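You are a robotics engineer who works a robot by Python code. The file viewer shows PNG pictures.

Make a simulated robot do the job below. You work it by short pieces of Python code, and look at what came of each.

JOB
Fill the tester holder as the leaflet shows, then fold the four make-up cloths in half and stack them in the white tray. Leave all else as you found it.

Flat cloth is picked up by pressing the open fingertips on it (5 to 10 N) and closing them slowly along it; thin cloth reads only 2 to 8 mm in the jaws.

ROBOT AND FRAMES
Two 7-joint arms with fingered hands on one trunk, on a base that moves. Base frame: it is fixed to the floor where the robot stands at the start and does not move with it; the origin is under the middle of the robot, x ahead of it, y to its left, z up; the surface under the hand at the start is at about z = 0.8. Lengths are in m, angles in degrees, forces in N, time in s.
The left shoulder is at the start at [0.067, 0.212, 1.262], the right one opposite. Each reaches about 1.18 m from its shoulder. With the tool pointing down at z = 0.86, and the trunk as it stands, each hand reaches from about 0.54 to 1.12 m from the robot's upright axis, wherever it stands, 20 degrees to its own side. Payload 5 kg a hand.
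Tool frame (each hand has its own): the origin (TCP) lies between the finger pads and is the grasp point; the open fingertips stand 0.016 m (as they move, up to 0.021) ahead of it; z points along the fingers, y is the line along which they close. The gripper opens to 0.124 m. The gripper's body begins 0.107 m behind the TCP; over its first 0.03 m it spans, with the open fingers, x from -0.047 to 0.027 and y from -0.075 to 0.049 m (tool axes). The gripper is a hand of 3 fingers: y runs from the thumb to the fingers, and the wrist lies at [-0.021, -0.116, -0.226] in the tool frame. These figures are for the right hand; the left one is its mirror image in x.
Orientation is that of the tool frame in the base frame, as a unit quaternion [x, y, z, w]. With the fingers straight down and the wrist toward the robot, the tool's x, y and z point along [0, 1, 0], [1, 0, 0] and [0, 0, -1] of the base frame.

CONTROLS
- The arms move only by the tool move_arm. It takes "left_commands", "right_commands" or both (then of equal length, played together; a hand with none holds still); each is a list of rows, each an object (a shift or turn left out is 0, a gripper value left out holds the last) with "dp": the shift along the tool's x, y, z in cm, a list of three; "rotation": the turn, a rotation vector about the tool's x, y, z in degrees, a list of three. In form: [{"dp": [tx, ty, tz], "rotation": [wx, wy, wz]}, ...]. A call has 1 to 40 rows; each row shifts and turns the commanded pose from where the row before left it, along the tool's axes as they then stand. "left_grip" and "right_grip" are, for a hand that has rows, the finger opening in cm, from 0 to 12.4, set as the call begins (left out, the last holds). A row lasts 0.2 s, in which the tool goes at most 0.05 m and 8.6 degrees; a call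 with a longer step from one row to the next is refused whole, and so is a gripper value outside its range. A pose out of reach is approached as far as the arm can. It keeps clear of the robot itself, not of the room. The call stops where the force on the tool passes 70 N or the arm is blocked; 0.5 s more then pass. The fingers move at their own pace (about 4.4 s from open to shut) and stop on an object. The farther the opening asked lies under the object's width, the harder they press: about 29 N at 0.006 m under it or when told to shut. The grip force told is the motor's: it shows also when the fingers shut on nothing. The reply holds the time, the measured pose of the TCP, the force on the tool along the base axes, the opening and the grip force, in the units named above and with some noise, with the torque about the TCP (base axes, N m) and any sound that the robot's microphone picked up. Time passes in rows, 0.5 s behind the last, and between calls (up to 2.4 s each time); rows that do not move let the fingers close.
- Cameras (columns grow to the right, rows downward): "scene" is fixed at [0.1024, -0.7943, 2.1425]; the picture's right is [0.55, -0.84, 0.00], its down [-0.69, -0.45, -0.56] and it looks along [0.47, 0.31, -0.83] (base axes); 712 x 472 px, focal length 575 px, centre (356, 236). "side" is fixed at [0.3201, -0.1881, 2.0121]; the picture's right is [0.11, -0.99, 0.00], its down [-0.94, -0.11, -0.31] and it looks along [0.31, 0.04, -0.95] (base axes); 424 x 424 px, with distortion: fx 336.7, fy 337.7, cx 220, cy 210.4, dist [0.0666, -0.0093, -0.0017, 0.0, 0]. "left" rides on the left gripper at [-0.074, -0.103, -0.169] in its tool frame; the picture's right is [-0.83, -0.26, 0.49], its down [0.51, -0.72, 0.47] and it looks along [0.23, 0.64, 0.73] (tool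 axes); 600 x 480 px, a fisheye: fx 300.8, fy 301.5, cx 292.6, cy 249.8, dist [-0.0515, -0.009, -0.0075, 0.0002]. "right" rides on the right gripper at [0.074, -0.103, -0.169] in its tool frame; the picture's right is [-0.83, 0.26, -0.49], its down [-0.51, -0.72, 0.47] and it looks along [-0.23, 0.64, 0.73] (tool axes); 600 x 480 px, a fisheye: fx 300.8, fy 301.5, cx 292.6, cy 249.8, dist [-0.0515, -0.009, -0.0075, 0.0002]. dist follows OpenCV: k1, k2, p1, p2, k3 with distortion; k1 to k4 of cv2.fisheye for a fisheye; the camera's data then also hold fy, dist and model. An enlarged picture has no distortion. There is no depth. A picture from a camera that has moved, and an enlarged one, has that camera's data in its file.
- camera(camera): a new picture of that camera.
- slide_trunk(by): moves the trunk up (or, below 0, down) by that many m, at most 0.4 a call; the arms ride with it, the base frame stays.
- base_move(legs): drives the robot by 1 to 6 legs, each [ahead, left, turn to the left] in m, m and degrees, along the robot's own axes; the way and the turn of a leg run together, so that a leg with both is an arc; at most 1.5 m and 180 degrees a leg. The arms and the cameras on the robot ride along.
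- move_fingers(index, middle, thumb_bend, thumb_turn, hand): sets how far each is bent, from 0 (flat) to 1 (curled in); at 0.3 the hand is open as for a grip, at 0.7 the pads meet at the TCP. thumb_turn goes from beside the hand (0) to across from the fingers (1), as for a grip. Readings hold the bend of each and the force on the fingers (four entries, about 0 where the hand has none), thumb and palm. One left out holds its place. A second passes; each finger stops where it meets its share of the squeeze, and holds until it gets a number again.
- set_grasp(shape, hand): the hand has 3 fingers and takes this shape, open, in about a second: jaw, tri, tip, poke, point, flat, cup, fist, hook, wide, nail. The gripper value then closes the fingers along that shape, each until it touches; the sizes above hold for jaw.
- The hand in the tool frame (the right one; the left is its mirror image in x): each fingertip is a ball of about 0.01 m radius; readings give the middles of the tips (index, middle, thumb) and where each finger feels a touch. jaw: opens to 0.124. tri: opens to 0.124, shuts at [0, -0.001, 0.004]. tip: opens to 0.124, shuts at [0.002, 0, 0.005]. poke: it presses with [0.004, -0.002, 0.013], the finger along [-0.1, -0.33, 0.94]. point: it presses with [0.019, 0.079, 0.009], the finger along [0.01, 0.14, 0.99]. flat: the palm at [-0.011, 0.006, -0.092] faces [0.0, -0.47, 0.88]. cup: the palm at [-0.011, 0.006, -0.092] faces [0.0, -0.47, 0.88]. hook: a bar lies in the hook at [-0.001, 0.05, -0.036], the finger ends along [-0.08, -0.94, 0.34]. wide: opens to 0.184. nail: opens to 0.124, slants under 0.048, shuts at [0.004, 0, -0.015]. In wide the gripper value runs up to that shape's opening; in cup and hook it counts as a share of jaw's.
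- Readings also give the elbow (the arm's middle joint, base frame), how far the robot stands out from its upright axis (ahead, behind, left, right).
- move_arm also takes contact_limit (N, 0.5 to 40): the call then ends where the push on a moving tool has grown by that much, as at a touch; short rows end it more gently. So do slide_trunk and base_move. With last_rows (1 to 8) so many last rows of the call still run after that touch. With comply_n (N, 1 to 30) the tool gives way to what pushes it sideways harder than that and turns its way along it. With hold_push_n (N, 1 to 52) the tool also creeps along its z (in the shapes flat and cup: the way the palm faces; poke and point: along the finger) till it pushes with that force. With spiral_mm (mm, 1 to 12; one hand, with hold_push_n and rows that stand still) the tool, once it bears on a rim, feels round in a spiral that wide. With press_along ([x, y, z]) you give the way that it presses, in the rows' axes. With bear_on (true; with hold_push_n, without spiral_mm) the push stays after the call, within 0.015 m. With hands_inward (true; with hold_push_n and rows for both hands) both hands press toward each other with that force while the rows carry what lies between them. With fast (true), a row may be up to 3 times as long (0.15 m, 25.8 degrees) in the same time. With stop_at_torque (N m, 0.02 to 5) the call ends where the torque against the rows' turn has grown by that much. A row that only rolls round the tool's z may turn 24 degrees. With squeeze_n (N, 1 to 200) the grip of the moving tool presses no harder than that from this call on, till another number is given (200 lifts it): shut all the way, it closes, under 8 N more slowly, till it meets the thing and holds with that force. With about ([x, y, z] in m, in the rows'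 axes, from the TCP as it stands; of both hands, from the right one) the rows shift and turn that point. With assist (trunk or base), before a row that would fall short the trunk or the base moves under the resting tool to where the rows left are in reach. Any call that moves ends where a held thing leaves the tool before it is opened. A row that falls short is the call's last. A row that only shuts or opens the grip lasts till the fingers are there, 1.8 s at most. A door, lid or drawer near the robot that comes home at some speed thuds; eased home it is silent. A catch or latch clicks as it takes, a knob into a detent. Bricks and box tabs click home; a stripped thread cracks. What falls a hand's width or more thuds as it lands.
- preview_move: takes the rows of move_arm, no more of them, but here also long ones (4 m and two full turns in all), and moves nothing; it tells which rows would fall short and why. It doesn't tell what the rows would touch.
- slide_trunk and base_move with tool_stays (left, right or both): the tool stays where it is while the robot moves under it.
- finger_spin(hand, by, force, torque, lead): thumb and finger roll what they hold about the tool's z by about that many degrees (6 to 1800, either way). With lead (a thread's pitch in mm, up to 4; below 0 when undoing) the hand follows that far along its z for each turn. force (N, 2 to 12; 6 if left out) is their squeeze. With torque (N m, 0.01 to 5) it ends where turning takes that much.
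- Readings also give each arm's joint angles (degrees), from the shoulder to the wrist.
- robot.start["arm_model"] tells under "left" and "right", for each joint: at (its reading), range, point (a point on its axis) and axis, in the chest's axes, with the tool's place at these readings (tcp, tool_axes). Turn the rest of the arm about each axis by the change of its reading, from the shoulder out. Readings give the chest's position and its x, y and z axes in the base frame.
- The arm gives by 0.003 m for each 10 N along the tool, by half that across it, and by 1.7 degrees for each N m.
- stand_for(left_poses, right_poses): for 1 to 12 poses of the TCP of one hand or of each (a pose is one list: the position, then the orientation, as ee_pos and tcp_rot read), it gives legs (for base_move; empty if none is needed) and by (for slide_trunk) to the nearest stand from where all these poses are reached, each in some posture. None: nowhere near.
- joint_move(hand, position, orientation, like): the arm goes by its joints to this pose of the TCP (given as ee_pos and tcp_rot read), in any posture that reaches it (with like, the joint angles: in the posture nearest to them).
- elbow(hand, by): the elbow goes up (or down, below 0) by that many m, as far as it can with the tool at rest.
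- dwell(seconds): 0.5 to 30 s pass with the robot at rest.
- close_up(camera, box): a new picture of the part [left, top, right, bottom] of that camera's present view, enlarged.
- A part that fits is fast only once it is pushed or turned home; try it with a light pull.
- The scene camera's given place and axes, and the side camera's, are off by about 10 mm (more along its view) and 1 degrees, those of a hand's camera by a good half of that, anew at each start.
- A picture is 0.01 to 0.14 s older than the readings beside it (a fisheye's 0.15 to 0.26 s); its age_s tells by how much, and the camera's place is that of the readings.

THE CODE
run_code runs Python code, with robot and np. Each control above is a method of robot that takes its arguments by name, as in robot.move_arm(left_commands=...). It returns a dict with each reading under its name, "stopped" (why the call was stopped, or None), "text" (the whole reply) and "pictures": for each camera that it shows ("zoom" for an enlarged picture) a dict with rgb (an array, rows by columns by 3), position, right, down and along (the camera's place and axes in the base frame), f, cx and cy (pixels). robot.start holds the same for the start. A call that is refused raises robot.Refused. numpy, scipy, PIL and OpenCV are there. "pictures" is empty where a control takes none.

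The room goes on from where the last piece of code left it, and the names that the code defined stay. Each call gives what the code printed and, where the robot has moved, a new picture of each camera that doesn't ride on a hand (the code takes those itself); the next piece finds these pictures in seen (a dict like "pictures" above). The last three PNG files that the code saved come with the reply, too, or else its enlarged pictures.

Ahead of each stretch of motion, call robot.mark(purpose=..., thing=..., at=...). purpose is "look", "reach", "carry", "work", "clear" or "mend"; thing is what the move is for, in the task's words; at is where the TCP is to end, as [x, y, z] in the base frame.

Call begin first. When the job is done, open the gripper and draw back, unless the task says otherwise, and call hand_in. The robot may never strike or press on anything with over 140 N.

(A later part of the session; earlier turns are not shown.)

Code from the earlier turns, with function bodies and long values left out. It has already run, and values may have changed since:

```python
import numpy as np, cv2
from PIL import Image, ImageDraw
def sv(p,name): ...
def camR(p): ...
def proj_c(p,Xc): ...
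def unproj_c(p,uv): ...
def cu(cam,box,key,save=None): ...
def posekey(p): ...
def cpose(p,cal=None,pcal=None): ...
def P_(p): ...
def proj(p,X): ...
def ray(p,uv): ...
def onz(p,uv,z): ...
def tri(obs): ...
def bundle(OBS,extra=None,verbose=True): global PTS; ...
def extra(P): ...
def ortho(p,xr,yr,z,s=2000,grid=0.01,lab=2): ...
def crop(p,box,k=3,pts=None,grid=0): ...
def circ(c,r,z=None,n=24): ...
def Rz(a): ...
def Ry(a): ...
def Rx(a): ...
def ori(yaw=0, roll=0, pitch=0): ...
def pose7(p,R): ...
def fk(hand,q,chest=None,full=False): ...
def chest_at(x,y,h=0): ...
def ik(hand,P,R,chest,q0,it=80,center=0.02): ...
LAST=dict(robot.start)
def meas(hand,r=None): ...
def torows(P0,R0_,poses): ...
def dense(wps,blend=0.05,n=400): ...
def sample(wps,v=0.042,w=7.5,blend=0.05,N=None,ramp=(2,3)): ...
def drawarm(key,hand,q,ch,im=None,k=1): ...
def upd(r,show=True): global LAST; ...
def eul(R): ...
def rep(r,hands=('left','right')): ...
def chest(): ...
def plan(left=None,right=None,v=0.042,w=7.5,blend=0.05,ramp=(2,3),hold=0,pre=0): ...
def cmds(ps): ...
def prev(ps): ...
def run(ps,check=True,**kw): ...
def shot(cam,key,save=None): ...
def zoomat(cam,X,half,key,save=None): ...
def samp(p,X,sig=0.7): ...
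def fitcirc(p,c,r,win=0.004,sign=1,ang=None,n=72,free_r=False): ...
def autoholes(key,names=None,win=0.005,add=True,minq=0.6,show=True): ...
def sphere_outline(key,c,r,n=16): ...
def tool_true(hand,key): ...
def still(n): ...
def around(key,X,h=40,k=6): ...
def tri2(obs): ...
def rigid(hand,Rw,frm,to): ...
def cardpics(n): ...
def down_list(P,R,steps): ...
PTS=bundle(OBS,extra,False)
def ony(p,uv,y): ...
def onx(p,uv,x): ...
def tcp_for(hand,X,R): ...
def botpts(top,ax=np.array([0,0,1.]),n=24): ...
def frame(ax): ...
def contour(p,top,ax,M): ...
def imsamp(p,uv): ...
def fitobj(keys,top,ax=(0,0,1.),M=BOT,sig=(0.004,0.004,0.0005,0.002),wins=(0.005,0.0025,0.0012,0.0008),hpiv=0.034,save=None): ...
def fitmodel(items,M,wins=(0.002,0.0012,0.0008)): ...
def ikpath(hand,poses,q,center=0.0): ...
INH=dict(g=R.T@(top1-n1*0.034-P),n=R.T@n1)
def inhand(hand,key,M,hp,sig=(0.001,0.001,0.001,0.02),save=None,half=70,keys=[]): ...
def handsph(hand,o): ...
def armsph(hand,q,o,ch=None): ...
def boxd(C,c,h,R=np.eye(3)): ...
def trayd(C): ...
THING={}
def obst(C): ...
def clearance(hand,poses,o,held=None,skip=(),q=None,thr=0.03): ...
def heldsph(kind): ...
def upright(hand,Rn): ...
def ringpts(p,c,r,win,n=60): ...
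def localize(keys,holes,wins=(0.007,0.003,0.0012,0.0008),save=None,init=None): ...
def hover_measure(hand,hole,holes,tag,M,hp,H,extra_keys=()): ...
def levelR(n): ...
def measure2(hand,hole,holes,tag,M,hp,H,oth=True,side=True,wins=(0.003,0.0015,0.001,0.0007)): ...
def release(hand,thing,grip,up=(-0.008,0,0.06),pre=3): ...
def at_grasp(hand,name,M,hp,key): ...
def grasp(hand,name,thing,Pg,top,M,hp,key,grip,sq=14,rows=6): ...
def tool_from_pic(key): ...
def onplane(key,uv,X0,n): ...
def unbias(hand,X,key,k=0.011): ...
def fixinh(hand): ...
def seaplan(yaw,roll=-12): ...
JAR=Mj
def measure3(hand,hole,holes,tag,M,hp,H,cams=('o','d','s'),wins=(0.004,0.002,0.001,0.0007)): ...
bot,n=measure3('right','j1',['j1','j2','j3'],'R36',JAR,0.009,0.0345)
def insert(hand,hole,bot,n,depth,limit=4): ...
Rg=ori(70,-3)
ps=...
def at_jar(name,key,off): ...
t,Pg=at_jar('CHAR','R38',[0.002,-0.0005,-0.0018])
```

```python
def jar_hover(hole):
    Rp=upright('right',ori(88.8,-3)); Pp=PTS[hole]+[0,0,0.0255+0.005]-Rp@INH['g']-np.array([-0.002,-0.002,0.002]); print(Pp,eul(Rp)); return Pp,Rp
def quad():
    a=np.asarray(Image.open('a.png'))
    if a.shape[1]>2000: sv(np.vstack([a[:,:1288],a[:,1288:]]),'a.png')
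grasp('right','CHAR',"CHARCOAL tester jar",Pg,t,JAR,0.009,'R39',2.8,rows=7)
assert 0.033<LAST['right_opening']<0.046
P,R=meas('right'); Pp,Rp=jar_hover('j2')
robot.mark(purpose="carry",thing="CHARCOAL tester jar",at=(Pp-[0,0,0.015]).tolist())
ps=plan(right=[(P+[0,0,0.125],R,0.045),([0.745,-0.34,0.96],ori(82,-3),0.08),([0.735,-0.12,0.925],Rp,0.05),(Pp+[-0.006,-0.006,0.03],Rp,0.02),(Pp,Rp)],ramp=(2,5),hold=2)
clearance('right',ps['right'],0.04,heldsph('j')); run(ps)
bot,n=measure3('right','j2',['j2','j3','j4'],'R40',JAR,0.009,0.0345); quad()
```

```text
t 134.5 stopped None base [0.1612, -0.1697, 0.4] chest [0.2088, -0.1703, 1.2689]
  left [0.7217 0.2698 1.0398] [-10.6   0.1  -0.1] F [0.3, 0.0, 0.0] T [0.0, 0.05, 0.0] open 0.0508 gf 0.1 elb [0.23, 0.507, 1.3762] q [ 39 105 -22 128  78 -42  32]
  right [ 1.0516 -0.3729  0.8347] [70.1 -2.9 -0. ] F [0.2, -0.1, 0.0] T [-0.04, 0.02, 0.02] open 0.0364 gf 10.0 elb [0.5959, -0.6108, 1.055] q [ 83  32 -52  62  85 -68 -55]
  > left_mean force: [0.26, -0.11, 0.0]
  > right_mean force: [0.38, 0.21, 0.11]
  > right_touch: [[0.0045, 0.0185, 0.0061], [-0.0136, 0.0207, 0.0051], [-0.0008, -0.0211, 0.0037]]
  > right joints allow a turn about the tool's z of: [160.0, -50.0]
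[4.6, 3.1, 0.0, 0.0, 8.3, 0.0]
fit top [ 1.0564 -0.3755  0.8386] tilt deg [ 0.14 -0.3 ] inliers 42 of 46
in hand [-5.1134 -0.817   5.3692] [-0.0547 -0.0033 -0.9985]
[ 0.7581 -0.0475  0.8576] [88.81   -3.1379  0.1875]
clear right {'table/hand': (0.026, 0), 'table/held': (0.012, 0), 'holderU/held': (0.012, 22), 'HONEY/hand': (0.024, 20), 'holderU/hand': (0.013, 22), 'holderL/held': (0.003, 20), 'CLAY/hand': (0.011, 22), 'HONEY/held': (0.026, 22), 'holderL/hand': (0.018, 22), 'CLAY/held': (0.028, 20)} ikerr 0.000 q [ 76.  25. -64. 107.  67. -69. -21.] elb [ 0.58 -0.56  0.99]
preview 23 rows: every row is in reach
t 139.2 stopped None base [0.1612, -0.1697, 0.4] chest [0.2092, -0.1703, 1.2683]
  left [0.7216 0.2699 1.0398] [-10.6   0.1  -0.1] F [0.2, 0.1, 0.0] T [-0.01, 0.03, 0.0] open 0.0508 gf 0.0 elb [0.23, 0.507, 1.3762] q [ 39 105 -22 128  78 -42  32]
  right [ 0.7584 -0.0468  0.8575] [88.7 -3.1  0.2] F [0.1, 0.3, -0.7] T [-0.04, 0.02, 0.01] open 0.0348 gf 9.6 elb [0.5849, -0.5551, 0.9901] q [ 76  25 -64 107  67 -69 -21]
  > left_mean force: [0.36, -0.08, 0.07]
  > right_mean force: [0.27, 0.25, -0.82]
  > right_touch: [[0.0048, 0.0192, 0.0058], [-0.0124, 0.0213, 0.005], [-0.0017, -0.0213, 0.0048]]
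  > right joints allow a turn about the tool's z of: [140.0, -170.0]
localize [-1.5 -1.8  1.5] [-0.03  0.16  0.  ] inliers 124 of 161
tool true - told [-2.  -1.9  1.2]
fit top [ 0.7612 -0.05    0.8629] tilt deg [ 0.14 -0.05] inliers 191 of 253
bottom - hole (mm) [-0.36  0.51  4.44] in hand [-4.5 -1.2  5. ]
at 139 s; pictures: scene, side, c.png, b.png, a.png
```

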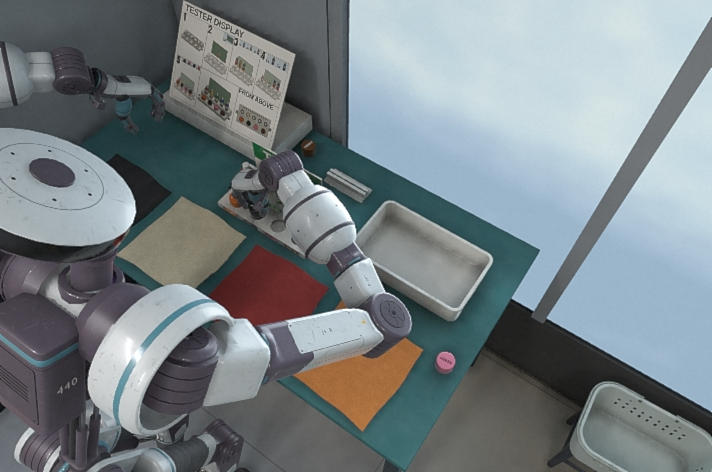

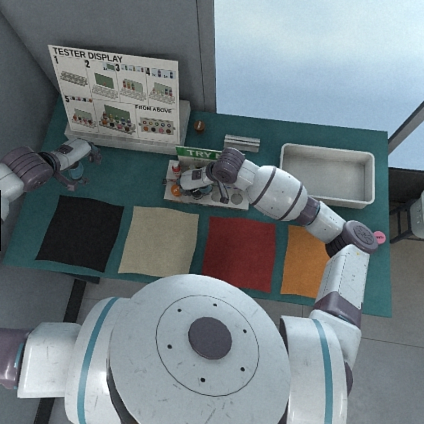

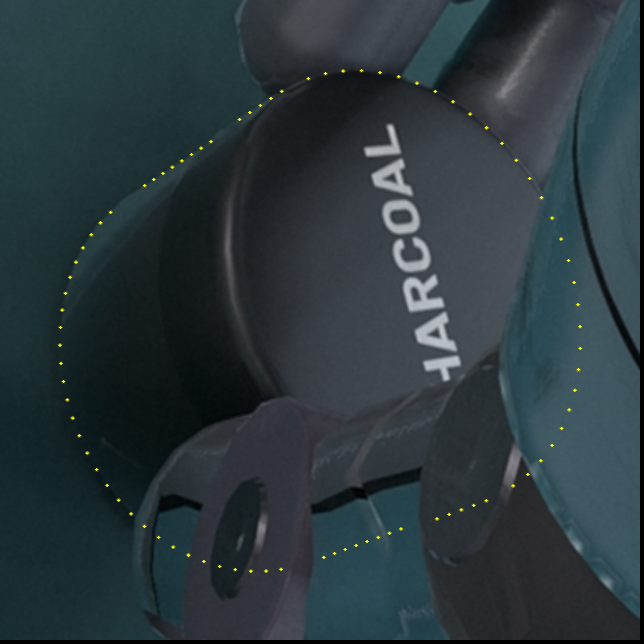

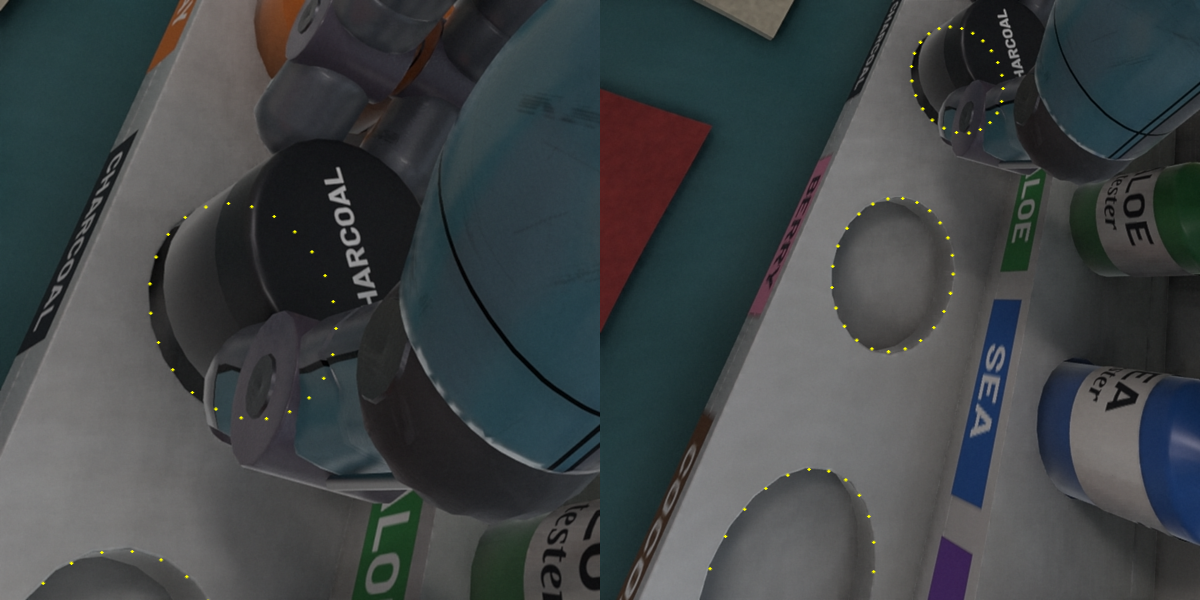

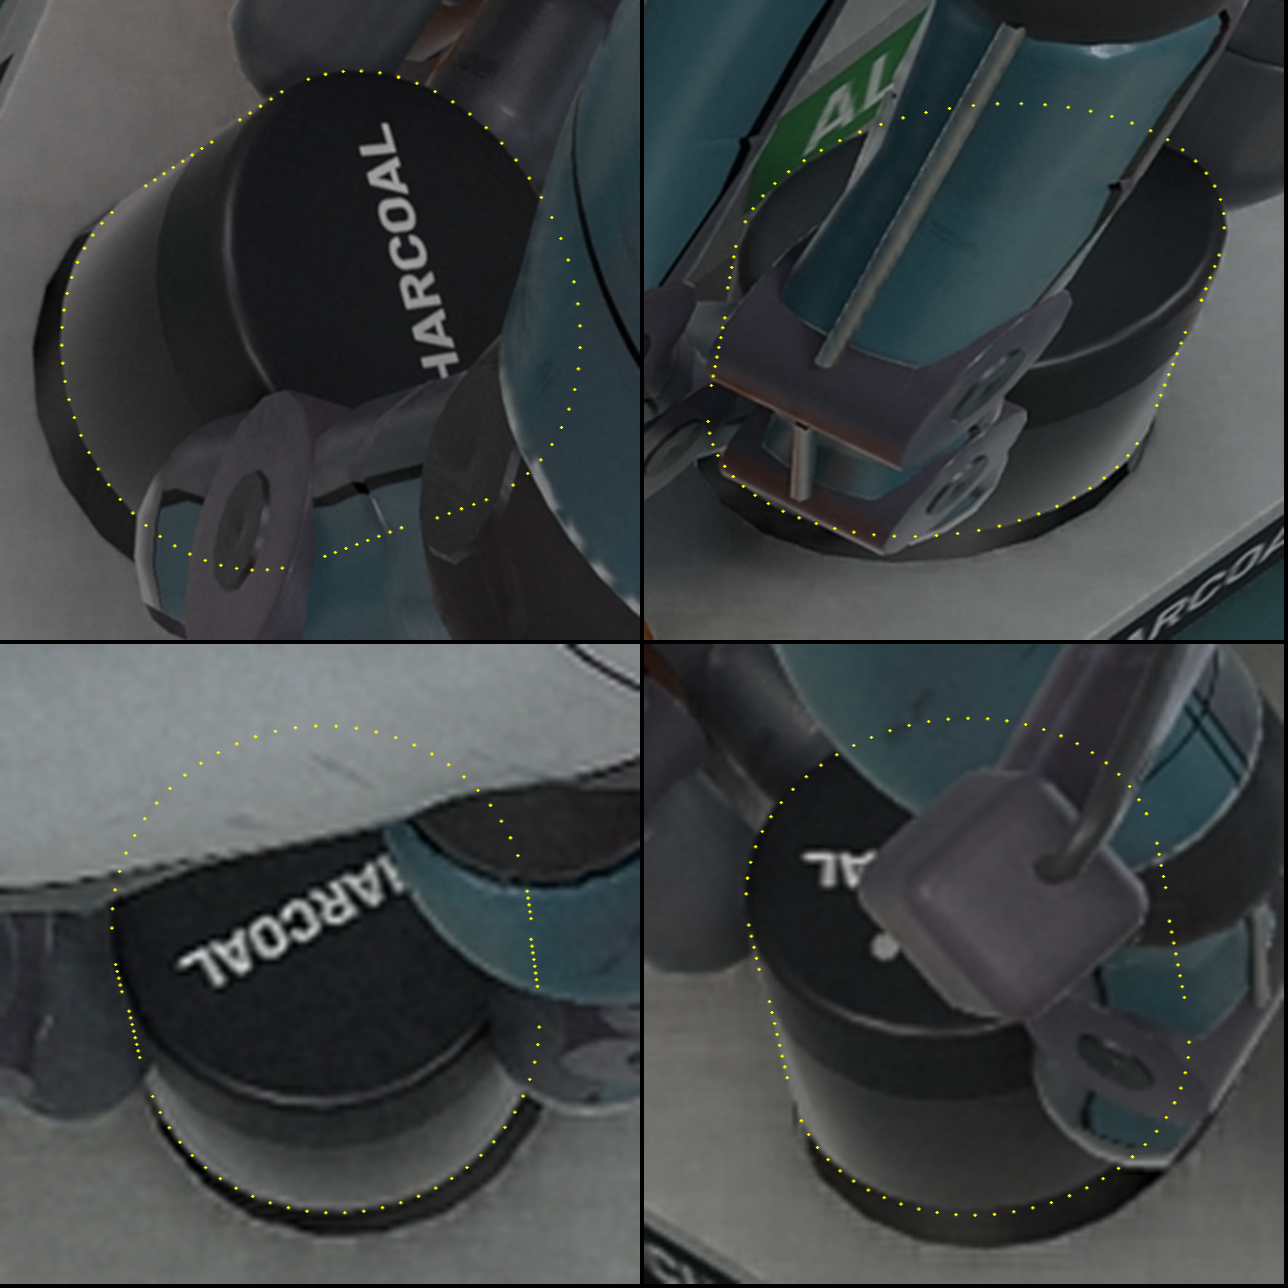

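```python
dd=insert('right','j2',bot-[0.0001,0,0],np.array([0,0,1.]),0.010)
zoomat('right',PTS['j2']+[0,0,0.01],70,'R41','a.png')
assert dd>0.008
THING['CHAR']=(PTS['j2']+[0,0,0.0245],0.022)
release('right',"CHARCOAL tester jar",4.9,up=(-0.006,-0.004,0.04))
Rg=ori(55,-3); Pg=tcp_for('right',PTS['BERRY']-[0,0,0.0085]+np.array([0.0,-0.0035,-0.0015]),Rg)
ps=plan(right=[([0.725,-0.13,0.915],ori(86,-3),0.04),([0.67,-0.45,0.94],ori(68,-3),0.08),(Pg+[0,0,0.085],Rg,0.04),(Pg+[0,0,0.003],Rg)],ramp=(1,4),hold=1)
clearance('right',ps['right'],0.066,skip=['BERRY'])
Rp=ori(88.8,-3); Pp=tcp_for('right',PTS['j3']+[0,0,0.032],Rp)
back=sample([(Pg,Rg),(Pg+[0,0,0.085],Rg,0.04),([0.71,-0.2,0.92],Rp,0.08),(Pp+[-0.005,0,0.03],Rp,0.02),(Pp,Rp)])
print([int(x[0][1]) for x in ikpath('right',ps['right']+back,LAST['right_joint angles'])])
r=robot.preview_move(right_commands=torows(*meas('right'),(ps['right']+back)[::2]+[back[-1]])); print(r['text'][:300])
```

```text
t 142.3 stopped stopped in row 13 (right hand): the force on the tool changed by as much as was asked; the commanded pose now lies on the row's line, as far along as the tool got base [0.1612, -0.1697, 0.4] chest [0.2091, -0.1704, 1.2683]
  left [0.7216 0.2698 1.0398] [-10.6   0.1  -0.1] F [0.5, -0.3, 0.0] T [0.05, 0.07, 0.02] open 0.0508 gf 0.0 elb [0.23, 0.507, 1.3762] q [ 39 105 -22 128  78 -42  32]
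  right [ 0.7584 -0.0473  0.8423] [88.7 -3.1  0.2] F [0.0, 0.0, 0.4] T [0.0, -0.03, -0.02] open 0.0352 gf 12.0 elb [0.5799, -0.556, 0.9839] q [ 75  25 -65 106  67 -68 -22]
  > right_touch: [[0.006, 0.0194, 0.0063], [-0.0136, 0.021, 0.0052], [-0.001, -0.0209, 0.0033]]
  > right joints allow a turn about the tool's z of: [110.0, -170.0]
  > stopped in row 13 (right hand): the force on the tool changed by as much as was asked; the commanded pose now lies on the row's line, as far along as the tool got
cmd xy [ 0.5 -0.5] went [  0.   -0.5 -15.2] depth in hole 10.8 mm
t 145.0 stopped None base [0.1612, -0.1697, 0.4] chest [0.2092, -0.1702, 1.2682]
  left [0.7216 0.27   1.0397] [-10.6   0.1  -0.1] F [0.3, -0.2, -0.1] T [0.04, 0.05, 0.01] open 0.0508 gf 0.1 elb [0.23, 0.507, 1.3762] q [ 39 105 -22 128  78 -42  32]
  right [ 0.7525 -0.051   0.8819] [88.7 -3.1  0.2] F [-0.1, -0.4, -0.2] T [0.07, -0.01, -0.01] open 0.0496 gf 0.0 elb [0.5882, -0.5598, 0.9979] q [ 77  26 -63 109  68 -71 -19]
  > right joints allow a turn about the tool's z of: [100.0, -170.0]
clear right {'CHAR/hand': (0.026, 0), 'table/hand': (0.016, 21)} ikerr 0.000 q [ 55.  98. -61. 108. 128. -34. -72.] elb [ 0.23 -0.86  1.3 ]
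[27, 32, 37, 42, 47, 52, 58, 64, 70, 76, 82, 88, 92, 96, 99, 101, 102, 101, 99, 98, 98, 98, 98, 100, 102, 101, 98, 94, 90, 85, 79, 74, 68, 62, 57, 51, 46, 41, 36, 33, 33, 32]
every row is in reach
right fingertips at the last pose, as now bent (base frame): [[0.748, -0.092, 0.855], [0.771, -0.091, 0.856], [0.755, -0.162, 0.857]]
at 145 s; pictures: scene, side, a.png
```

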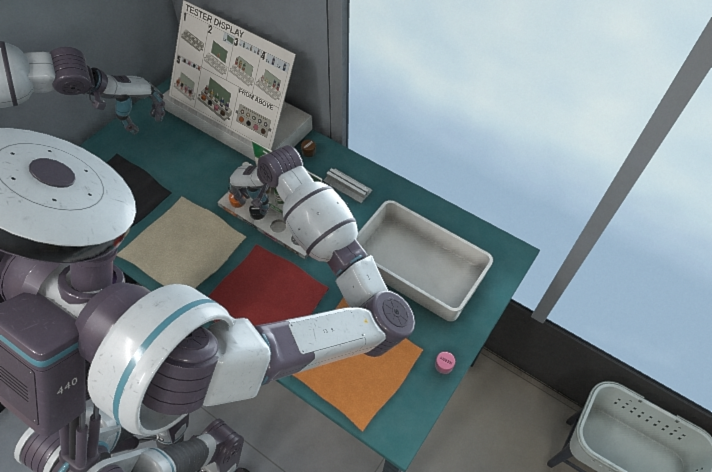

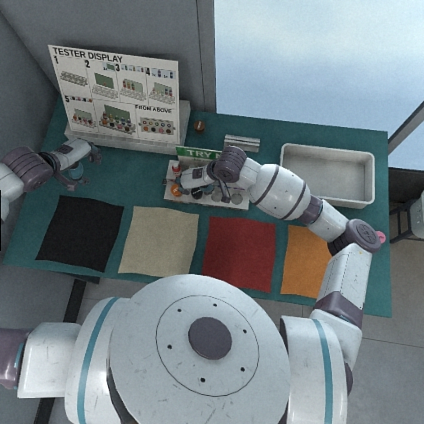

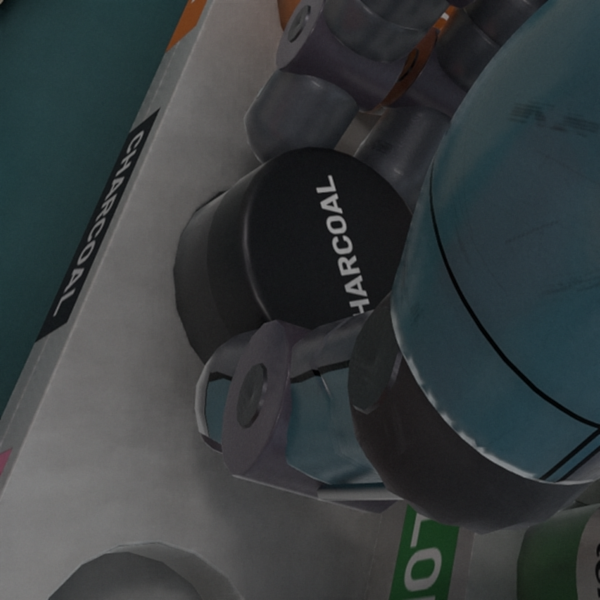

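```python
robot.mark(purpose="reach",thing="BERRY tester jar",at=Pg.tolist())
run(ps,right_grip=6.6)
t,Pg=at_jar('BERRY','R42',[0.0,-0.0035,-0.0015])
```

```text
preview 22 rows: every row is in reach
t 149.6 stopped None base [0.1612, -0.1697, 0.4] chest [0.2087, -0.1706, 1.2692]
  left [0.7218 0.2696 1.0399] [-10.6   0.1  -0.1] F [0.7, 0.1, 0.1] T [0.0, 0.12, -0.02] open 0.0508 gf 0.0 elb [0.23, 0.507, 1.3762] q [ 39 105 -22 128  78 -42  32]
  right [ 0.6603 -0.7099  0.8404] [55.1 -2.9  0.3] F [0.4, 0.1, 0.5] T [-0.11, 0.07, 0.02] open 0.0651 gf 0.0 elb [0.2282, -0.8599, 1.2981] q [ 56  98 -61 108 127 -35 -72]
  > right joints allow a turn about the tool's z of: [20.0, -150.0]
fit top [ 0.6642 -0.7122  0.8379] tilt deg [-0.    0.01] inliers 62 of 77
[ 0.0008 -0.0047 -0.0029]
shift [ 0.1996 -0.2469 -6.7015]
at 150 s; pictures: scene, side, b.png, a.png
```

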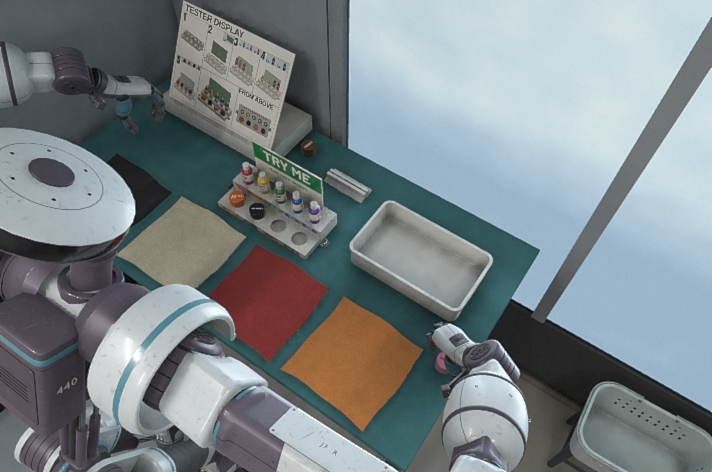

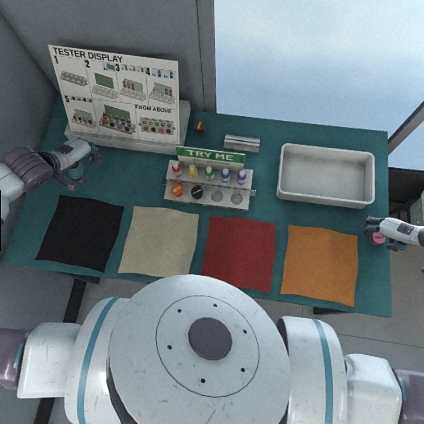

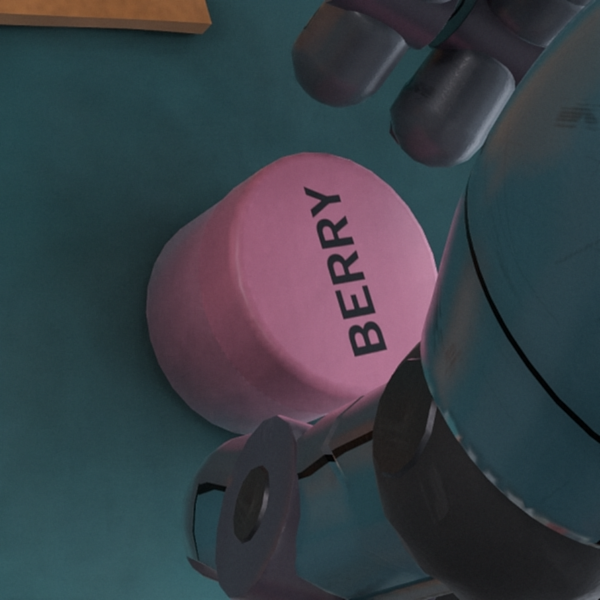

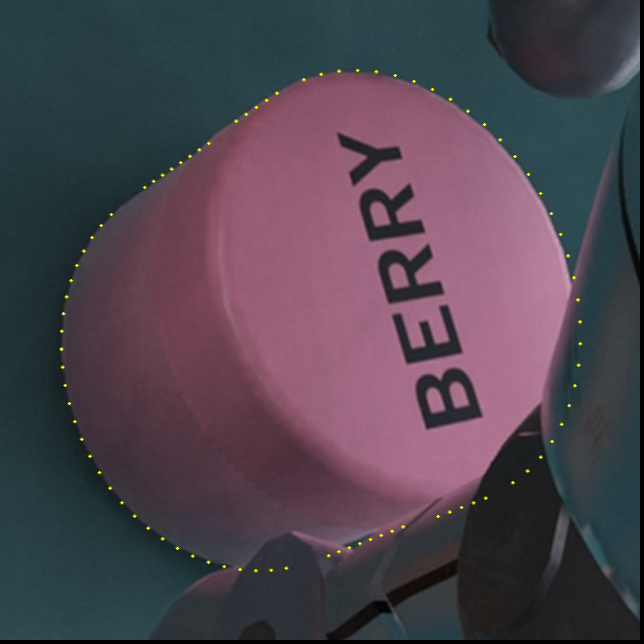

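```python
grasp('right','BERRY',"BERRY tester jar",Pg,t,JAR,0.009,'R43',2.8,rows=7)
assert 0.033<LAST['right_opening']<0.046
P,R=meas('right'); Pp,Rp=jar_hover('j3')
robot.mark(purpose="carry",thing="BERRY tester jar",at=(Pp-[0,0,0.015]).tolist())
ps=plan(right=[(P+[0,0,0.09],R,0.04),([0.71,-0.22,0.92],Rp,0.08),(Pp+[-0.006,-0.006,0.03],Rp,0.02),(Pp,Rp)],ramp=(2,5),hold=2)
clearance('right',ps['right'],0.04,heldsph('j')); run(ps)
bot,n=measure3('right','j3',['j3','j4'],'R44',JAR,0.009,0.0345); quad()
```

```text
t 151.2 stopped None base [0.1612, -0.1697, 0.4] chest [0.2086, -0.1703, 1.2692]
  left [0.7217 0.2699 1.0398] [-10.6   0.1  -0.1] F [0.3, -0.1, 0.1] T [0.02, 0.06, 0.01] open 0.0508 gf 0.0 elb [0.23, 0.507, 1.3762] q [ 39 105 -22 128  78 -42  32]
  right [ 0.66   -0.7094  0.8335] [55.1 -2.9  0.3] F [0.1, 0.0, 0.4] T [-0.07, 0.02, 0.01] open 0.0372 gf 10.1 elb [0.23, -0.8612, 1.295] q [ 55  97 -62 108 127 -35 -72]
  > left_mean force: [0.37, -0.17, 0.04]
  > right_mean force: [0.2, -0.04, 0.43]
  > right_touch: [[0.0055, 0.0199, 0.0062], [-0.013, 0.0216, 0.0053], [-0.0004, -0.0222, 0.0042]]
  > right joints allow a turn about the tool's z of: [20.0, -150.0]
[4.3, 2.8, 0.0, 0.1, 7.7, 0.0]
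fit top [ 0.6645 -0.7124  0.8385] tilt deg [0.07 0.08] inliers 46 of 53
in hand [-5.2296  0.0901  4.3087] [-0.0501 -0.0034 -0.9987]
[ 0.7563 -0.1229  0.8565] [88.81   -2.8716  0.1945]
clear right {'table/hand': (0.024, 0), 'table/held': (0.011, 0), 'holderU/hand': (0.013, 22), 'holderU/held': (0.012, 20), 'holderL/held': (0.003, 20), 'ALOE/hand': (0.022, 20), 'SEA/held': (0.027, 20), 'CHAR/hand': (0.012, 22), 'holderL/hand': (0.017, 22), 'CHAR/held': (0.029, 22)} ikerr 0.000 q [ 74.  33. -61. 111.  72. -69. -26.] elb [ 0.55 -0.62  1.  ]
preview 23 rows: every row is in reach
t 155.9 stopped None base [0.1612, -0.1697, 0.4] chest [0.2094, -0.1703, 1.2674]
  left [0.7216 0.2699 1.0399] [-10.6   0.1  -0.1] F [0.4, 0.0, 0.2] T [0.01, 0.08, 0.0] open 0.0508 gf 0.1 elb [0.23, 0.507, 1.3762] q [ 39 105 -22 128  78 -42  32]
  right [ 0.7573 -0.1231  0.8572] [88.7 -3.2  0.1] F [-0.1, -0.2, -0.3] T [0.01, -0.01, -0.01] open 0.0343 gf 9.7 elb [0.5519, -0.618, 0.996] q [ 74  34 -61 111  71 -69 -26]
  > left_mean force: [0.34, -0.15, 0.09]
  > right_mean force: [-0.07, -0.11, -0.37]
  > right_touch: [[0.0054, 0.0193, 0.0057], [-0.0122, 0.0213, 0.0052], [-0.0007, -0.0221, 0.0041]]
  > right joints allow a turn about the tool's z of: [110.0, -170.0]
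localize [-1.5 -1.7  0.9] [0.08 0.01 0.09] inliers 100 of 131
tool true - told [-1.7 -1.3  1.1]
fit top [ 0.7595 -0.1265  0.8648] tilt deg [-0.17 -0.08] inliers 196 of 255
bottom - hole (mm) [-0.12 -1.45  6.35] in hand [-3.9 -2.   2.7]
at 156 s; pictures: scene, side, c.png, b.png, a.png
```

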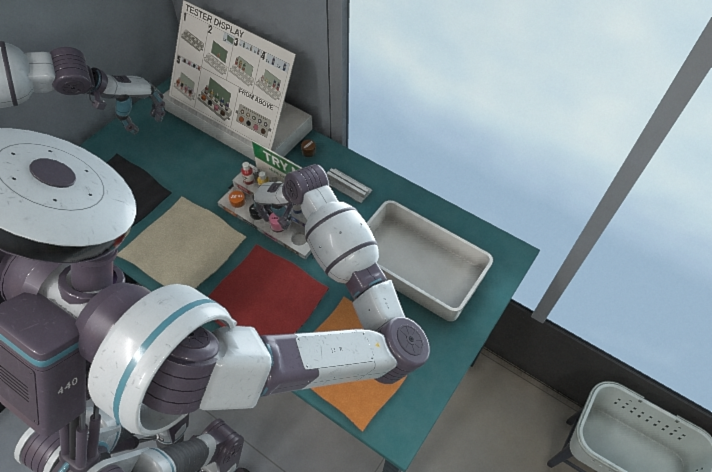

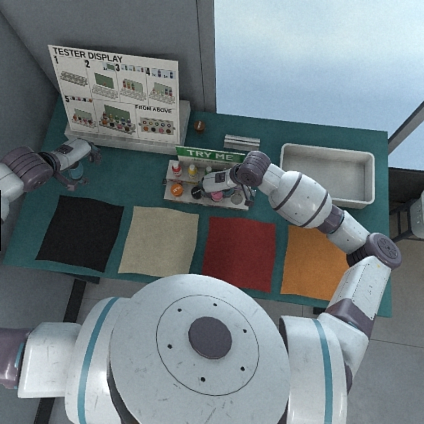

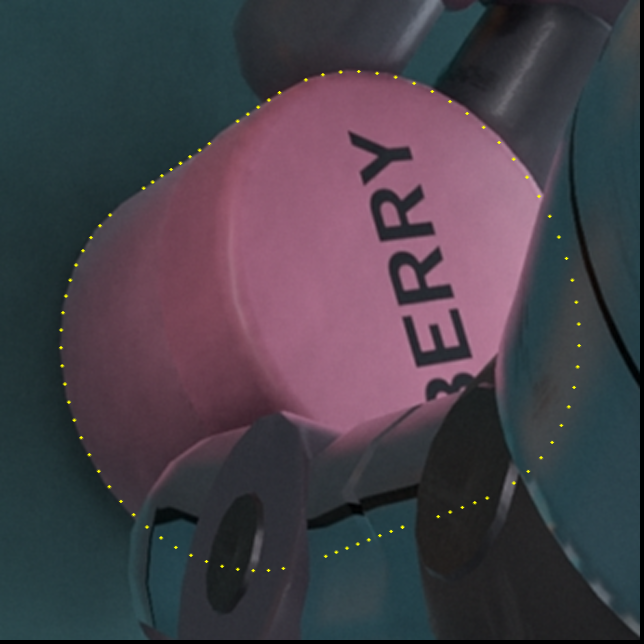

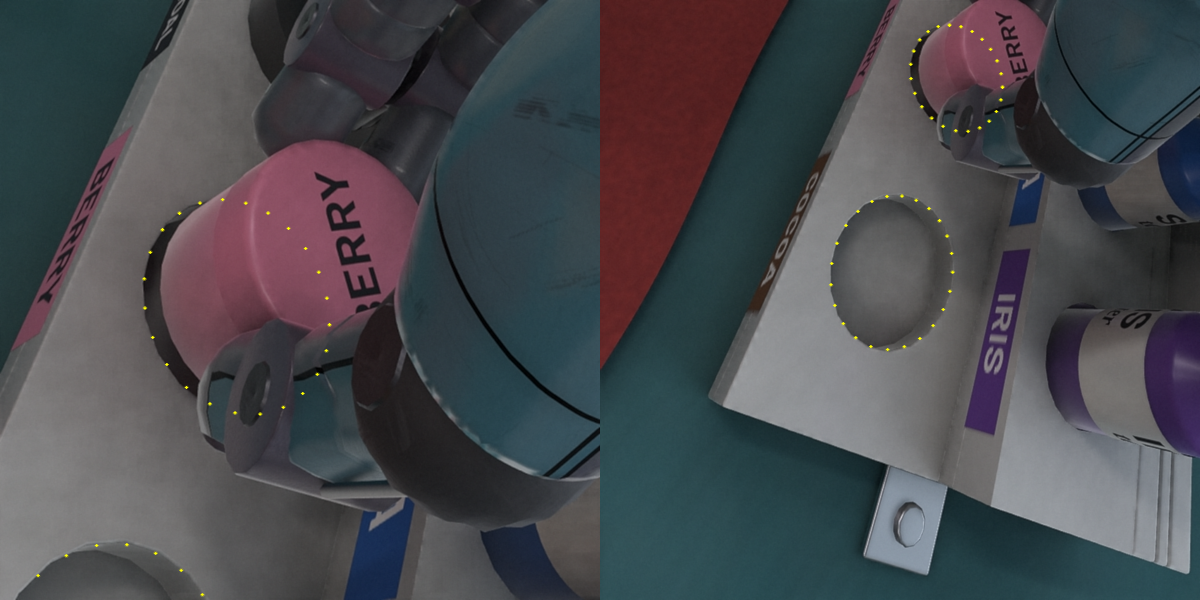

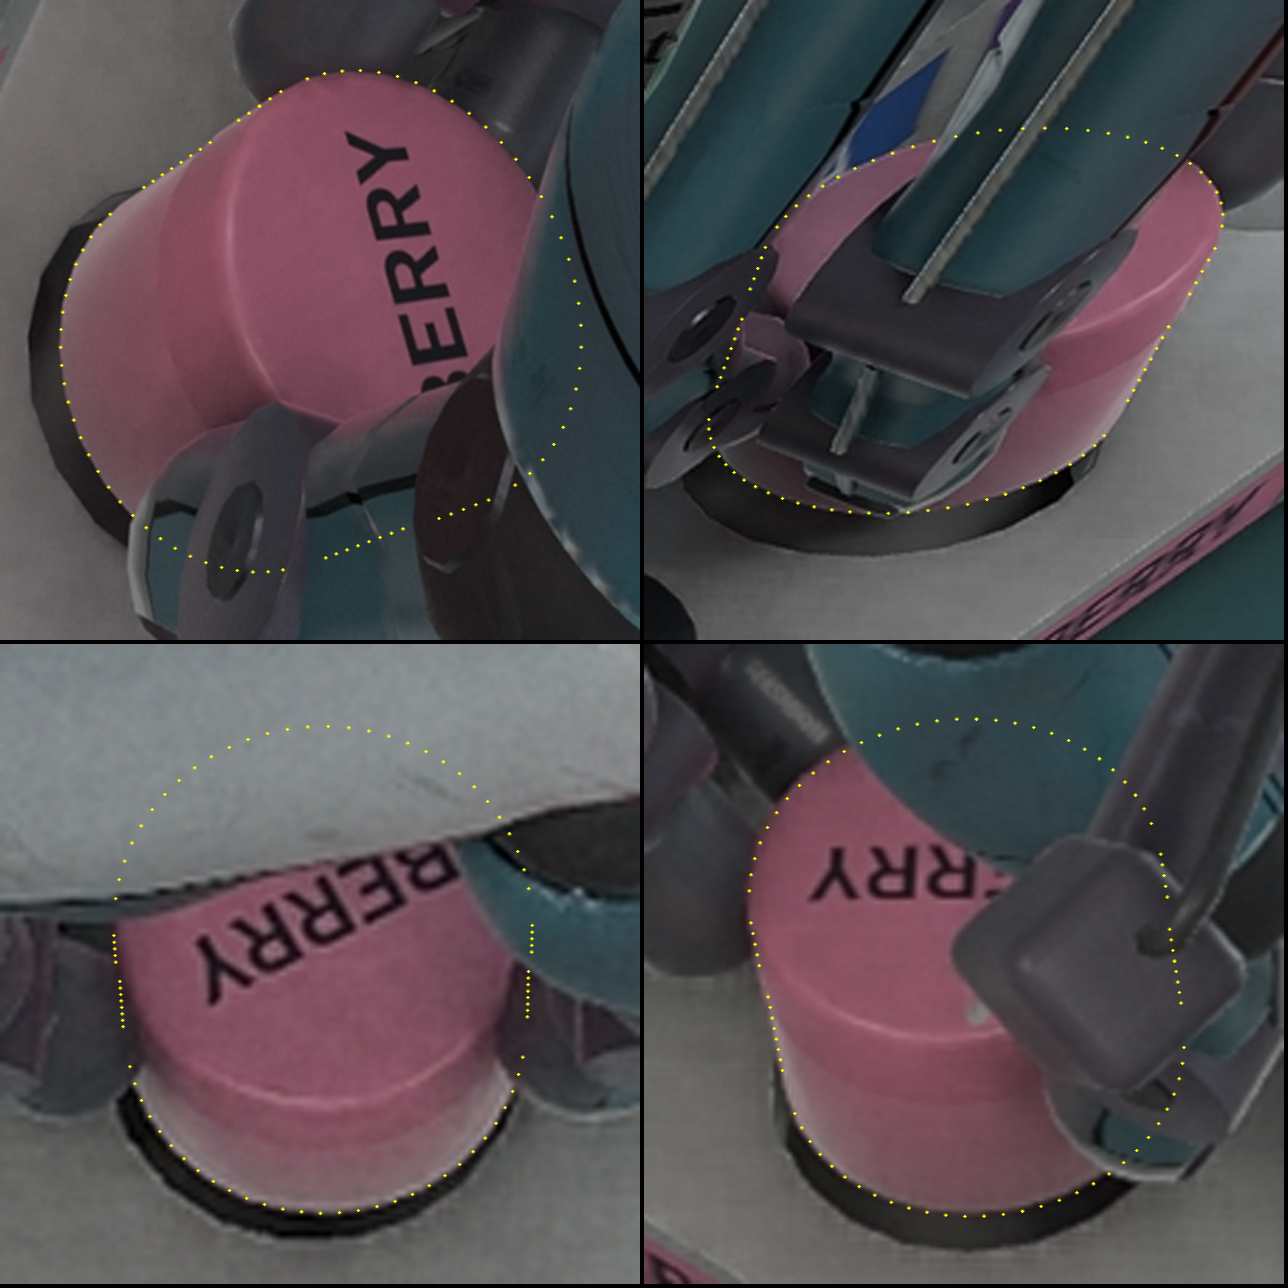

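```python
dd=insert('right','j3',bot-[0.0001,0,0],np.array([0,0,1.]),0.010)
zoomat('right',PTS['j3']+[0,0,0.01],70,'R45','a.png')
assert dd>0.008
THING['BERRY']=(PTS['j3']+[0,0,0.0245],0.022)
release('right',"BERRY tester jar",4.9,up=(-0.006,-0.004,0.04))
for yaw,roll in ((-10,0),(0,0),(0,3),(10,3),(20,3)):
    Rg=ori(yaw,roll); Pg=tcp_for('right',PTS['COCOA']-[0,0,0.0085],Rg)
    ps=plan(right=[([0.745,-0.135,1.04],ori(75,-3),0.06),([0.96,-0.09,1.045],ori(yaw+12,roll),0.06),(Pg+[-0.005,-0.012,0.13],Rg,0.04),(Pg+[0,-0.002,0.05],Rg,0.02),(Pg,Rg)],ramp=(1,4),hold=1,w=8.3); print(yaw,roll)
    clearance('right',ps['right'][3:],0.064,skip=['COCOA'],thr=0.045); prev(ps)
```

```text
t 159.1 stopped stopped in row 13 (right hand): the force on the tool changed by as much as was asked; the commanded pose now lies on the row's line, as far along as the tool got base [0.1612, -0.1697, 0.4] chest [0.2093, -0.1704, 1.2674]
  left [0.7215 0.2698 1.0398] [-10.6   0.1  -0.1] F [0.5, 0.0, 0.0] T [0.0, 0.09, -0.01] open 0.0508 gf 0.2 elb [0.23, 0.507, 1.3762] q [ 39 105 -22 128  78 -42  32]
  right [ 0.7577 -0.1218  0.8401] [88.7 -3.2  0.2] F [-0.2, 0.2, 0.5] T [-0.05, -0.02, -0.01] open 0.0359 gf 11.6 elb [0.5482, -0.6161, 0.9889] q [ 73  33 -61 110  70 -68 -26]
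  > right_touch: [[0.0048, 0.0191, 0.0065], [-0.0127, 0.0211, 0.0045], [-0.001, -0.0222, 0.0038]]
  > right joints allow a turn about the tool's z of: [110.0, -170.0]
  > stopped in row 13 (right hand): the force on the tool changed by as much as was asked; the commanded pose now lies on the row's line, as far along as the tool got
cmd xy [0.2 1.5] went [  0.4   1.3 -17.1] depth in hole 10.8 mm
t 161.8 stopped None base [0.1612, -0.1697, 0.4] chest [0.2093, -0.1704, 1.2674]
  left [0.7216 0.2699 1.0399] [-10.6   0.1  -0.1] F [0.2, 0.0, 0.3] T [0.02, 0.04, 0.01] open 0.0508 gf 0.0 elb [0.23, 0.507, 1.3762] q [ 39 105 -22 128  78 -42  32]
  right [ 0.7513 -0.1269  0.8794] [88.7 -3.3  0.1] F [0.0, 0.2, -0.2] T [-0.02, -0.01, 0.0] open 0.0498 gf 0.1 elb [0.5551, -0.623, 1.002] q [ 75  34 -60 113  72 -71 -24]
  > right joints allow a turn about the tool's z of: [100.0, -170.0]
-10 0
clear right {'card/hand': (0.04, 4), 'leaf/hand': (0.023, 14), 'card/fore': (-0.006, 17), 'block/hand': (0.021, 17), 'leaf/cam': (0.032, 18), 'table/hand': (0.015, 17), 'card/wrist': (0.034, 18)} ikerr 0.000 q [ 86.   3. -66.  66.  20. -81.  67.] elb [ 0.65 -0.37  1.04]
preview 22 rows: every row is in reach
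0 0
clear right {'card/hand': (0.04, 4), 'leaf/hand': (0.028, 13), 'card/fore': (-0.007, 17), 'block/hand': (0.023, 17), 'table/hand': (0.015, 16), 'card/wrist': (0.035, 17), 'leaf/cam': (0.044, 16)} ikerr 0.000 q [ 86.   5. -66.  68.  24. -76.  57.] elb [ 0.65 -0.39  1.03]
preview 21 rows: every row is in reach
0 3
clear right {'card/hand': (0.04, 3), 'leaf/hand': (0.034, 13), 'card/fore': (-0.01, 16), 'block/hand': (0.024, 17), 'table/hand': (0.014, 16), 'card/wrist': (0.034, 17)} ikerr 0.000 q [ 85.   6. -64.  69.  24. -74.  58.] elb [ 0.65 -0.39  1.03]
preview 21 rows: every row is in reach
10 3
clear right {'card/hand': (0.04, 2), 'leaf/hand': (0.036, 11), 'card/fore': (-0.011, 15), 'block/hand': (0.016, 15), 'table/hand': (0.014, 14), 'card/wrist': (0.039, 15)} ikerr 0.000 q [ 84.   7. -64.  70.  29. -69.  47.] elb [ 0.65 -0.41  1.03]
preview 19 rows: every row is in reach
20 3
clear right {'card/hand': (0.04, 2), 'leaf/hand': (0.038, 10), 'card/fore': (-0.012, 14), 'block/hand': (0.008, 13), 'table/hand': (0.014, 13), 'card/cam': (0.039, 13)} ikerr 0.000 q [ 84.   8. -63.  69.  35. -65.  35.] elb [ 0.65 -0.42  1.03]
preview 18 rows: every row is in reach
at 162 s; pictures: scene, side, a.png
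```

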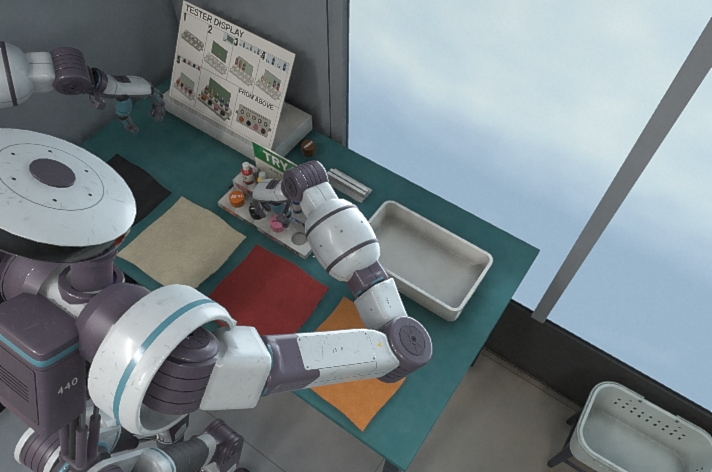

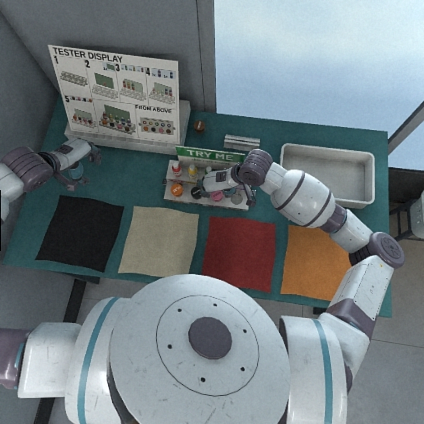

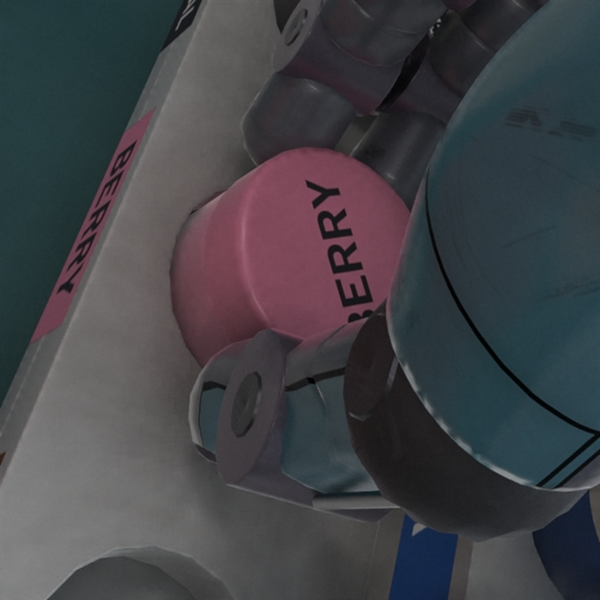

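```python
def swivel(hand,q,dz):
    ch=chest(); q=np.array(q,float); P,R,ax,pt=fk(hand,q,ch,True); z0=pt[3][2]
    for i in range(400):
        p,Rt,ax,pt=fk(hand,q,ch,True)
        if (pt[3][2]-z0-dz)*np.sign(dz)>=0: break
        J=np.vstack([np.cross(ax,p-pt).T,ax.T]); nv=np.linalg.svd(J)[2][-1]; dzq=np.r_[np.cross(ax[:3],pt[3]-pt[:3])[:,2],np.zeros(4)]
        q=q+np.sign(nv@dzq)*np.sign(dz)*nv*1.0; q=ik(hand,P,R,ch,q,it=2,center=0)[0]
    return q
Rg=ori(0,0,2.5); Pg=tcp_for('right',PTS['COCOA']-[0,0,0.0085],Rg)
ps=plan(right=[([0.745,-0.135,1.04],ori(75,-3),0.06),([0.96,-0.09,1.045],ori(12,0),0.06),(Pg+[-0.005,-0.012,0.13],Rg,0.04),(Pg+[0,-0.002,0.05],Rg,0.02),(Pg,Rg)],ramp=(1,4),hold=1,w=8.3)
for dz in (0.1,0.15,0.2,0.25):
    q=swivel('right',LAST['right_joint angles'],dz); print(dz,q.round()); clearance('right',ps['right'],0.064,skip=['COCOA'],thr=0.06,q=q)
```

```text
0.1 [ 91.  39. -80. 113.  79. -56. -20.]
clear right {'holderU/hand': (0.041, 0), 'holderL/hand': (0.059, 0), 'HONEY/hand': (0.047, 0), 'ALOE/hand': (0.026, 1), 'SEA/hand': (0.047, 0), 'IRIS/hand': (0.049, 0), 'CHAR/hand': (0.038, 0), 'BERRY/hand': (0.039, 0), 'card/hand': (0.04, 7), 'leaf/hand': (0.028, 16), 'block/hand': (0.023, 20), 'card/fore': (0.017, 19), 'leaf/cam': (0.04, 20), 'table/hand': (0.013, 19), 'card/wrist': (0.045, 19), 'leaf/wrist': (0.06, 20)} ikerr 0.000 q [ 97.   7. -84.  66.  40. -70.  66.] elb [ 0.68 -0.4   1.11]
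0.15 [100.  39. -91. 113.  83. -48. -18.]
clear right {'holderU/hand': (0.041, 0), 'holderL/hand': (0.059, 0), 'HONEY/hand': (0.047, 0), 'ALOE/hand': (0.026, 1), 'SEA/hand': (0.047, 0), 'IRIS/hand': (0.049, 0), 'CHAR/hand': (0.038, 0), 'BERRY/hand': (0.039, 0), 'card/hand': (0.04, 7), 'leaf/hand': (0.028, 16), 'block/hand': (0.023, 20), 'leaf/cam': (0.04, 20), 'table/hand': (0.013, 19), 'card/fore': (0.03, 20), 'card/wrist': (0.045, 19), 'leaf/wrist': (0.06, 20)} ikerr 0.000 q [102.   7. -93.  66.  47. -66.  71.] elb [ 0.69 -0.4   1.15]
0.2 [ 108.   39. -101.  113.   86.  -42.  -17.]
clear right {'holderU/hand': (0.041, 0), 'holderL/hand': (0.059, 0), 'HONEY/hand': (0.047, 0), 'ALOE/hand': (0.026, 1), 'SEA/hand': (0.047, 0), 'IRIS/hand': (0.049, 0), 'CHAR/hand': (0.038, 0), 'BERRY/hand': (0.039, 0), 'card/hand': (0.04, 7), 'leaf/hand': (0.028, 16), 'block/hand': (0.023, 20), 'leaf/cam': (0.04, 20), 'table/hand': (0.013, 19), 'card/fore': (0.042, 19), 'card/wrist': (0.045, 19), 'leaf/wrist': (0.06, 20)} ikerr 0.000 q [ 108.    6. -103.   66.   54.  -61.   75.] elb [ 0.7  -0.4   1.19]
0.25 [ 116.   37. -111.  113.   90.  -35.  -17.]
clear right {'holderU/hand': (0.041, 0), 'holderL/hand': (0.059, 0), 'HONEY/hand': (0.047, 0), 'ALOE/hand': (0.026, 1), 'SEA/hand': (0.047, 0), 'IRIS/hand': (0.049, 0), 'CHAR/hand': (0.038, 0), 'BERRY/hand': (0.039, 0), 'card/hand': (0.04, 7), 'leaf/hand': (0.028, 16), 'block/hand': (0.023, 20), 'leaf/cam': (0.04, 20), 'table/hand': (0.013, 19), 'card/wrist': (0.045, 19), 'card/fore': (0.055, 19), 'leaf/wrist': (0.06, 20)} ikerr 0.000 q [ 113.    4. -113.   66.   61.  -56.   79.] elb [ 0.71 -0.38  1.23]
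at 162 s; pictures: none, as the robot has not moved
```

```python
robot.mark(purpose="reach",thing="COCOA tester jar",at=Pg.tolist())
upd(robot.elbow(hand='right',by=0.2))
Pg=tcp_for('right',PTS['COCOA']-[0,0,0.0085]+np.array([0.004,0.001,-0.001]),Rg)
ps=plan(right=[([0.745,-0.135,1.04],ori(75,-3),0.06),([0.96,-0.09,1.045],ori(12,0),0.06),(Pg+[-0.005,-0.012,0.14],Rg,0.04),(Pg+[0,-0.002,0.065],Rg)],ramp=(1,4),hold=1,w=8.3)
clearance('right',ps['right'],0.064,skip=['COCOA'],thr=0.04); run(ps,right_grip=6.4)
t,Pg=at_jar('COCOA','R46',[0.004,0.001,-0.001])
P,R=meas('right'); clearance('right',sample([(P,R),(Pg,R)],v=0.01),0.064,skip=['COCOA'],thr=0.05)
zoomat('scene',[0.95,-0.05,0.98],70,'S46','c.png');
```

```text
t 163.9 stopped None base [0.1612, -0.1697, 0.4] chest [0.2094, -0.1706, 1.2677]
  left [0.7217 0.2697 1.0399] [-10.6   0.1   0.1] F [0.3, -0.1, 0.0] T [0.02, 0.04, 0.01] open 0.0508 gf 0.1 elb [0.23, 0.507, 1.3762] q [ 39 105 -22 128  78 -42  32]
  right [ 0.7515 -0.1259  0.8793] [88.7 -3.3  0.1] F [-0.2, 0.2, -0.2] T [-0.02, -0.02, -0.02] open 0.0495 gf 0.1 elb [0.6202, -0.652, 1.2011] q [ 108   39 -100  113   86  -42  -17]
clear right {'ALOE/hand': (0.026, 1), 'CHAR/hand': (0.038, 0), 'BERRY/hand': (0.04, 0), 'leaf/hand': (0.026, 17), 'block/hand': (0.036, 18)} ikerr 0.000 q [ 112.    7. -100.   69.   57.  -65.   73.] elb [ 0.71 -0.41  1.22]
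preview 19 rows: every row is in reach
t 167.9 stopped None base [0.1612, -0.1697, 0.4] chest [0.2095, -0.1703, 1.2678]
  left [0.7217 0.2699 1.0397] [-10.6   0.1   0.1] F [0.7, -0.2, 0.1] T [0.05, 0.12, 0.01] open 0.0508 gf 0.0 elb [0.23, 0.507, 1.3762] q [ 39 105 -22 128  78 -42  32]
  right [ 1.0467 -0.02    0.9001] [-0.2 -0.3  2.6] F [0.8, 0.5, 0.7] T [-0.23, 0.15, -0.01] open 0.0617 gf 0.0 elb [0.7051, -0.405, 1.2169] q [ 111    7 -100   68   56  -65   73]
  > right joints allow a turn about the tool's z of: [70.0, -100.0]
fit top [ 1.0484 -0.0174  0.8386] tilt deg [-0.01  0.  ] inliers 55 of 86
[ 0.0052  0.0055 -0.0025]
shift [  1.4156   6.6266 -65.5   ]
clear right {'block/hand': (0.017, 8), 'leaf/hand': (0.026, 2), 'table/hand': (0.011, 9), 'leaf/cam': (0.034, 9), 'card/fore': (0.039, 9), 'card/wrist': (0.047, 9)} ikerr 0.000 q [ 107.    5. -102.   64.   53.  -62.   74.] elb [ 0.7  -0.39  1.18]
at 168 s; pictures: scene, side, b.png, a.png, c.png
```

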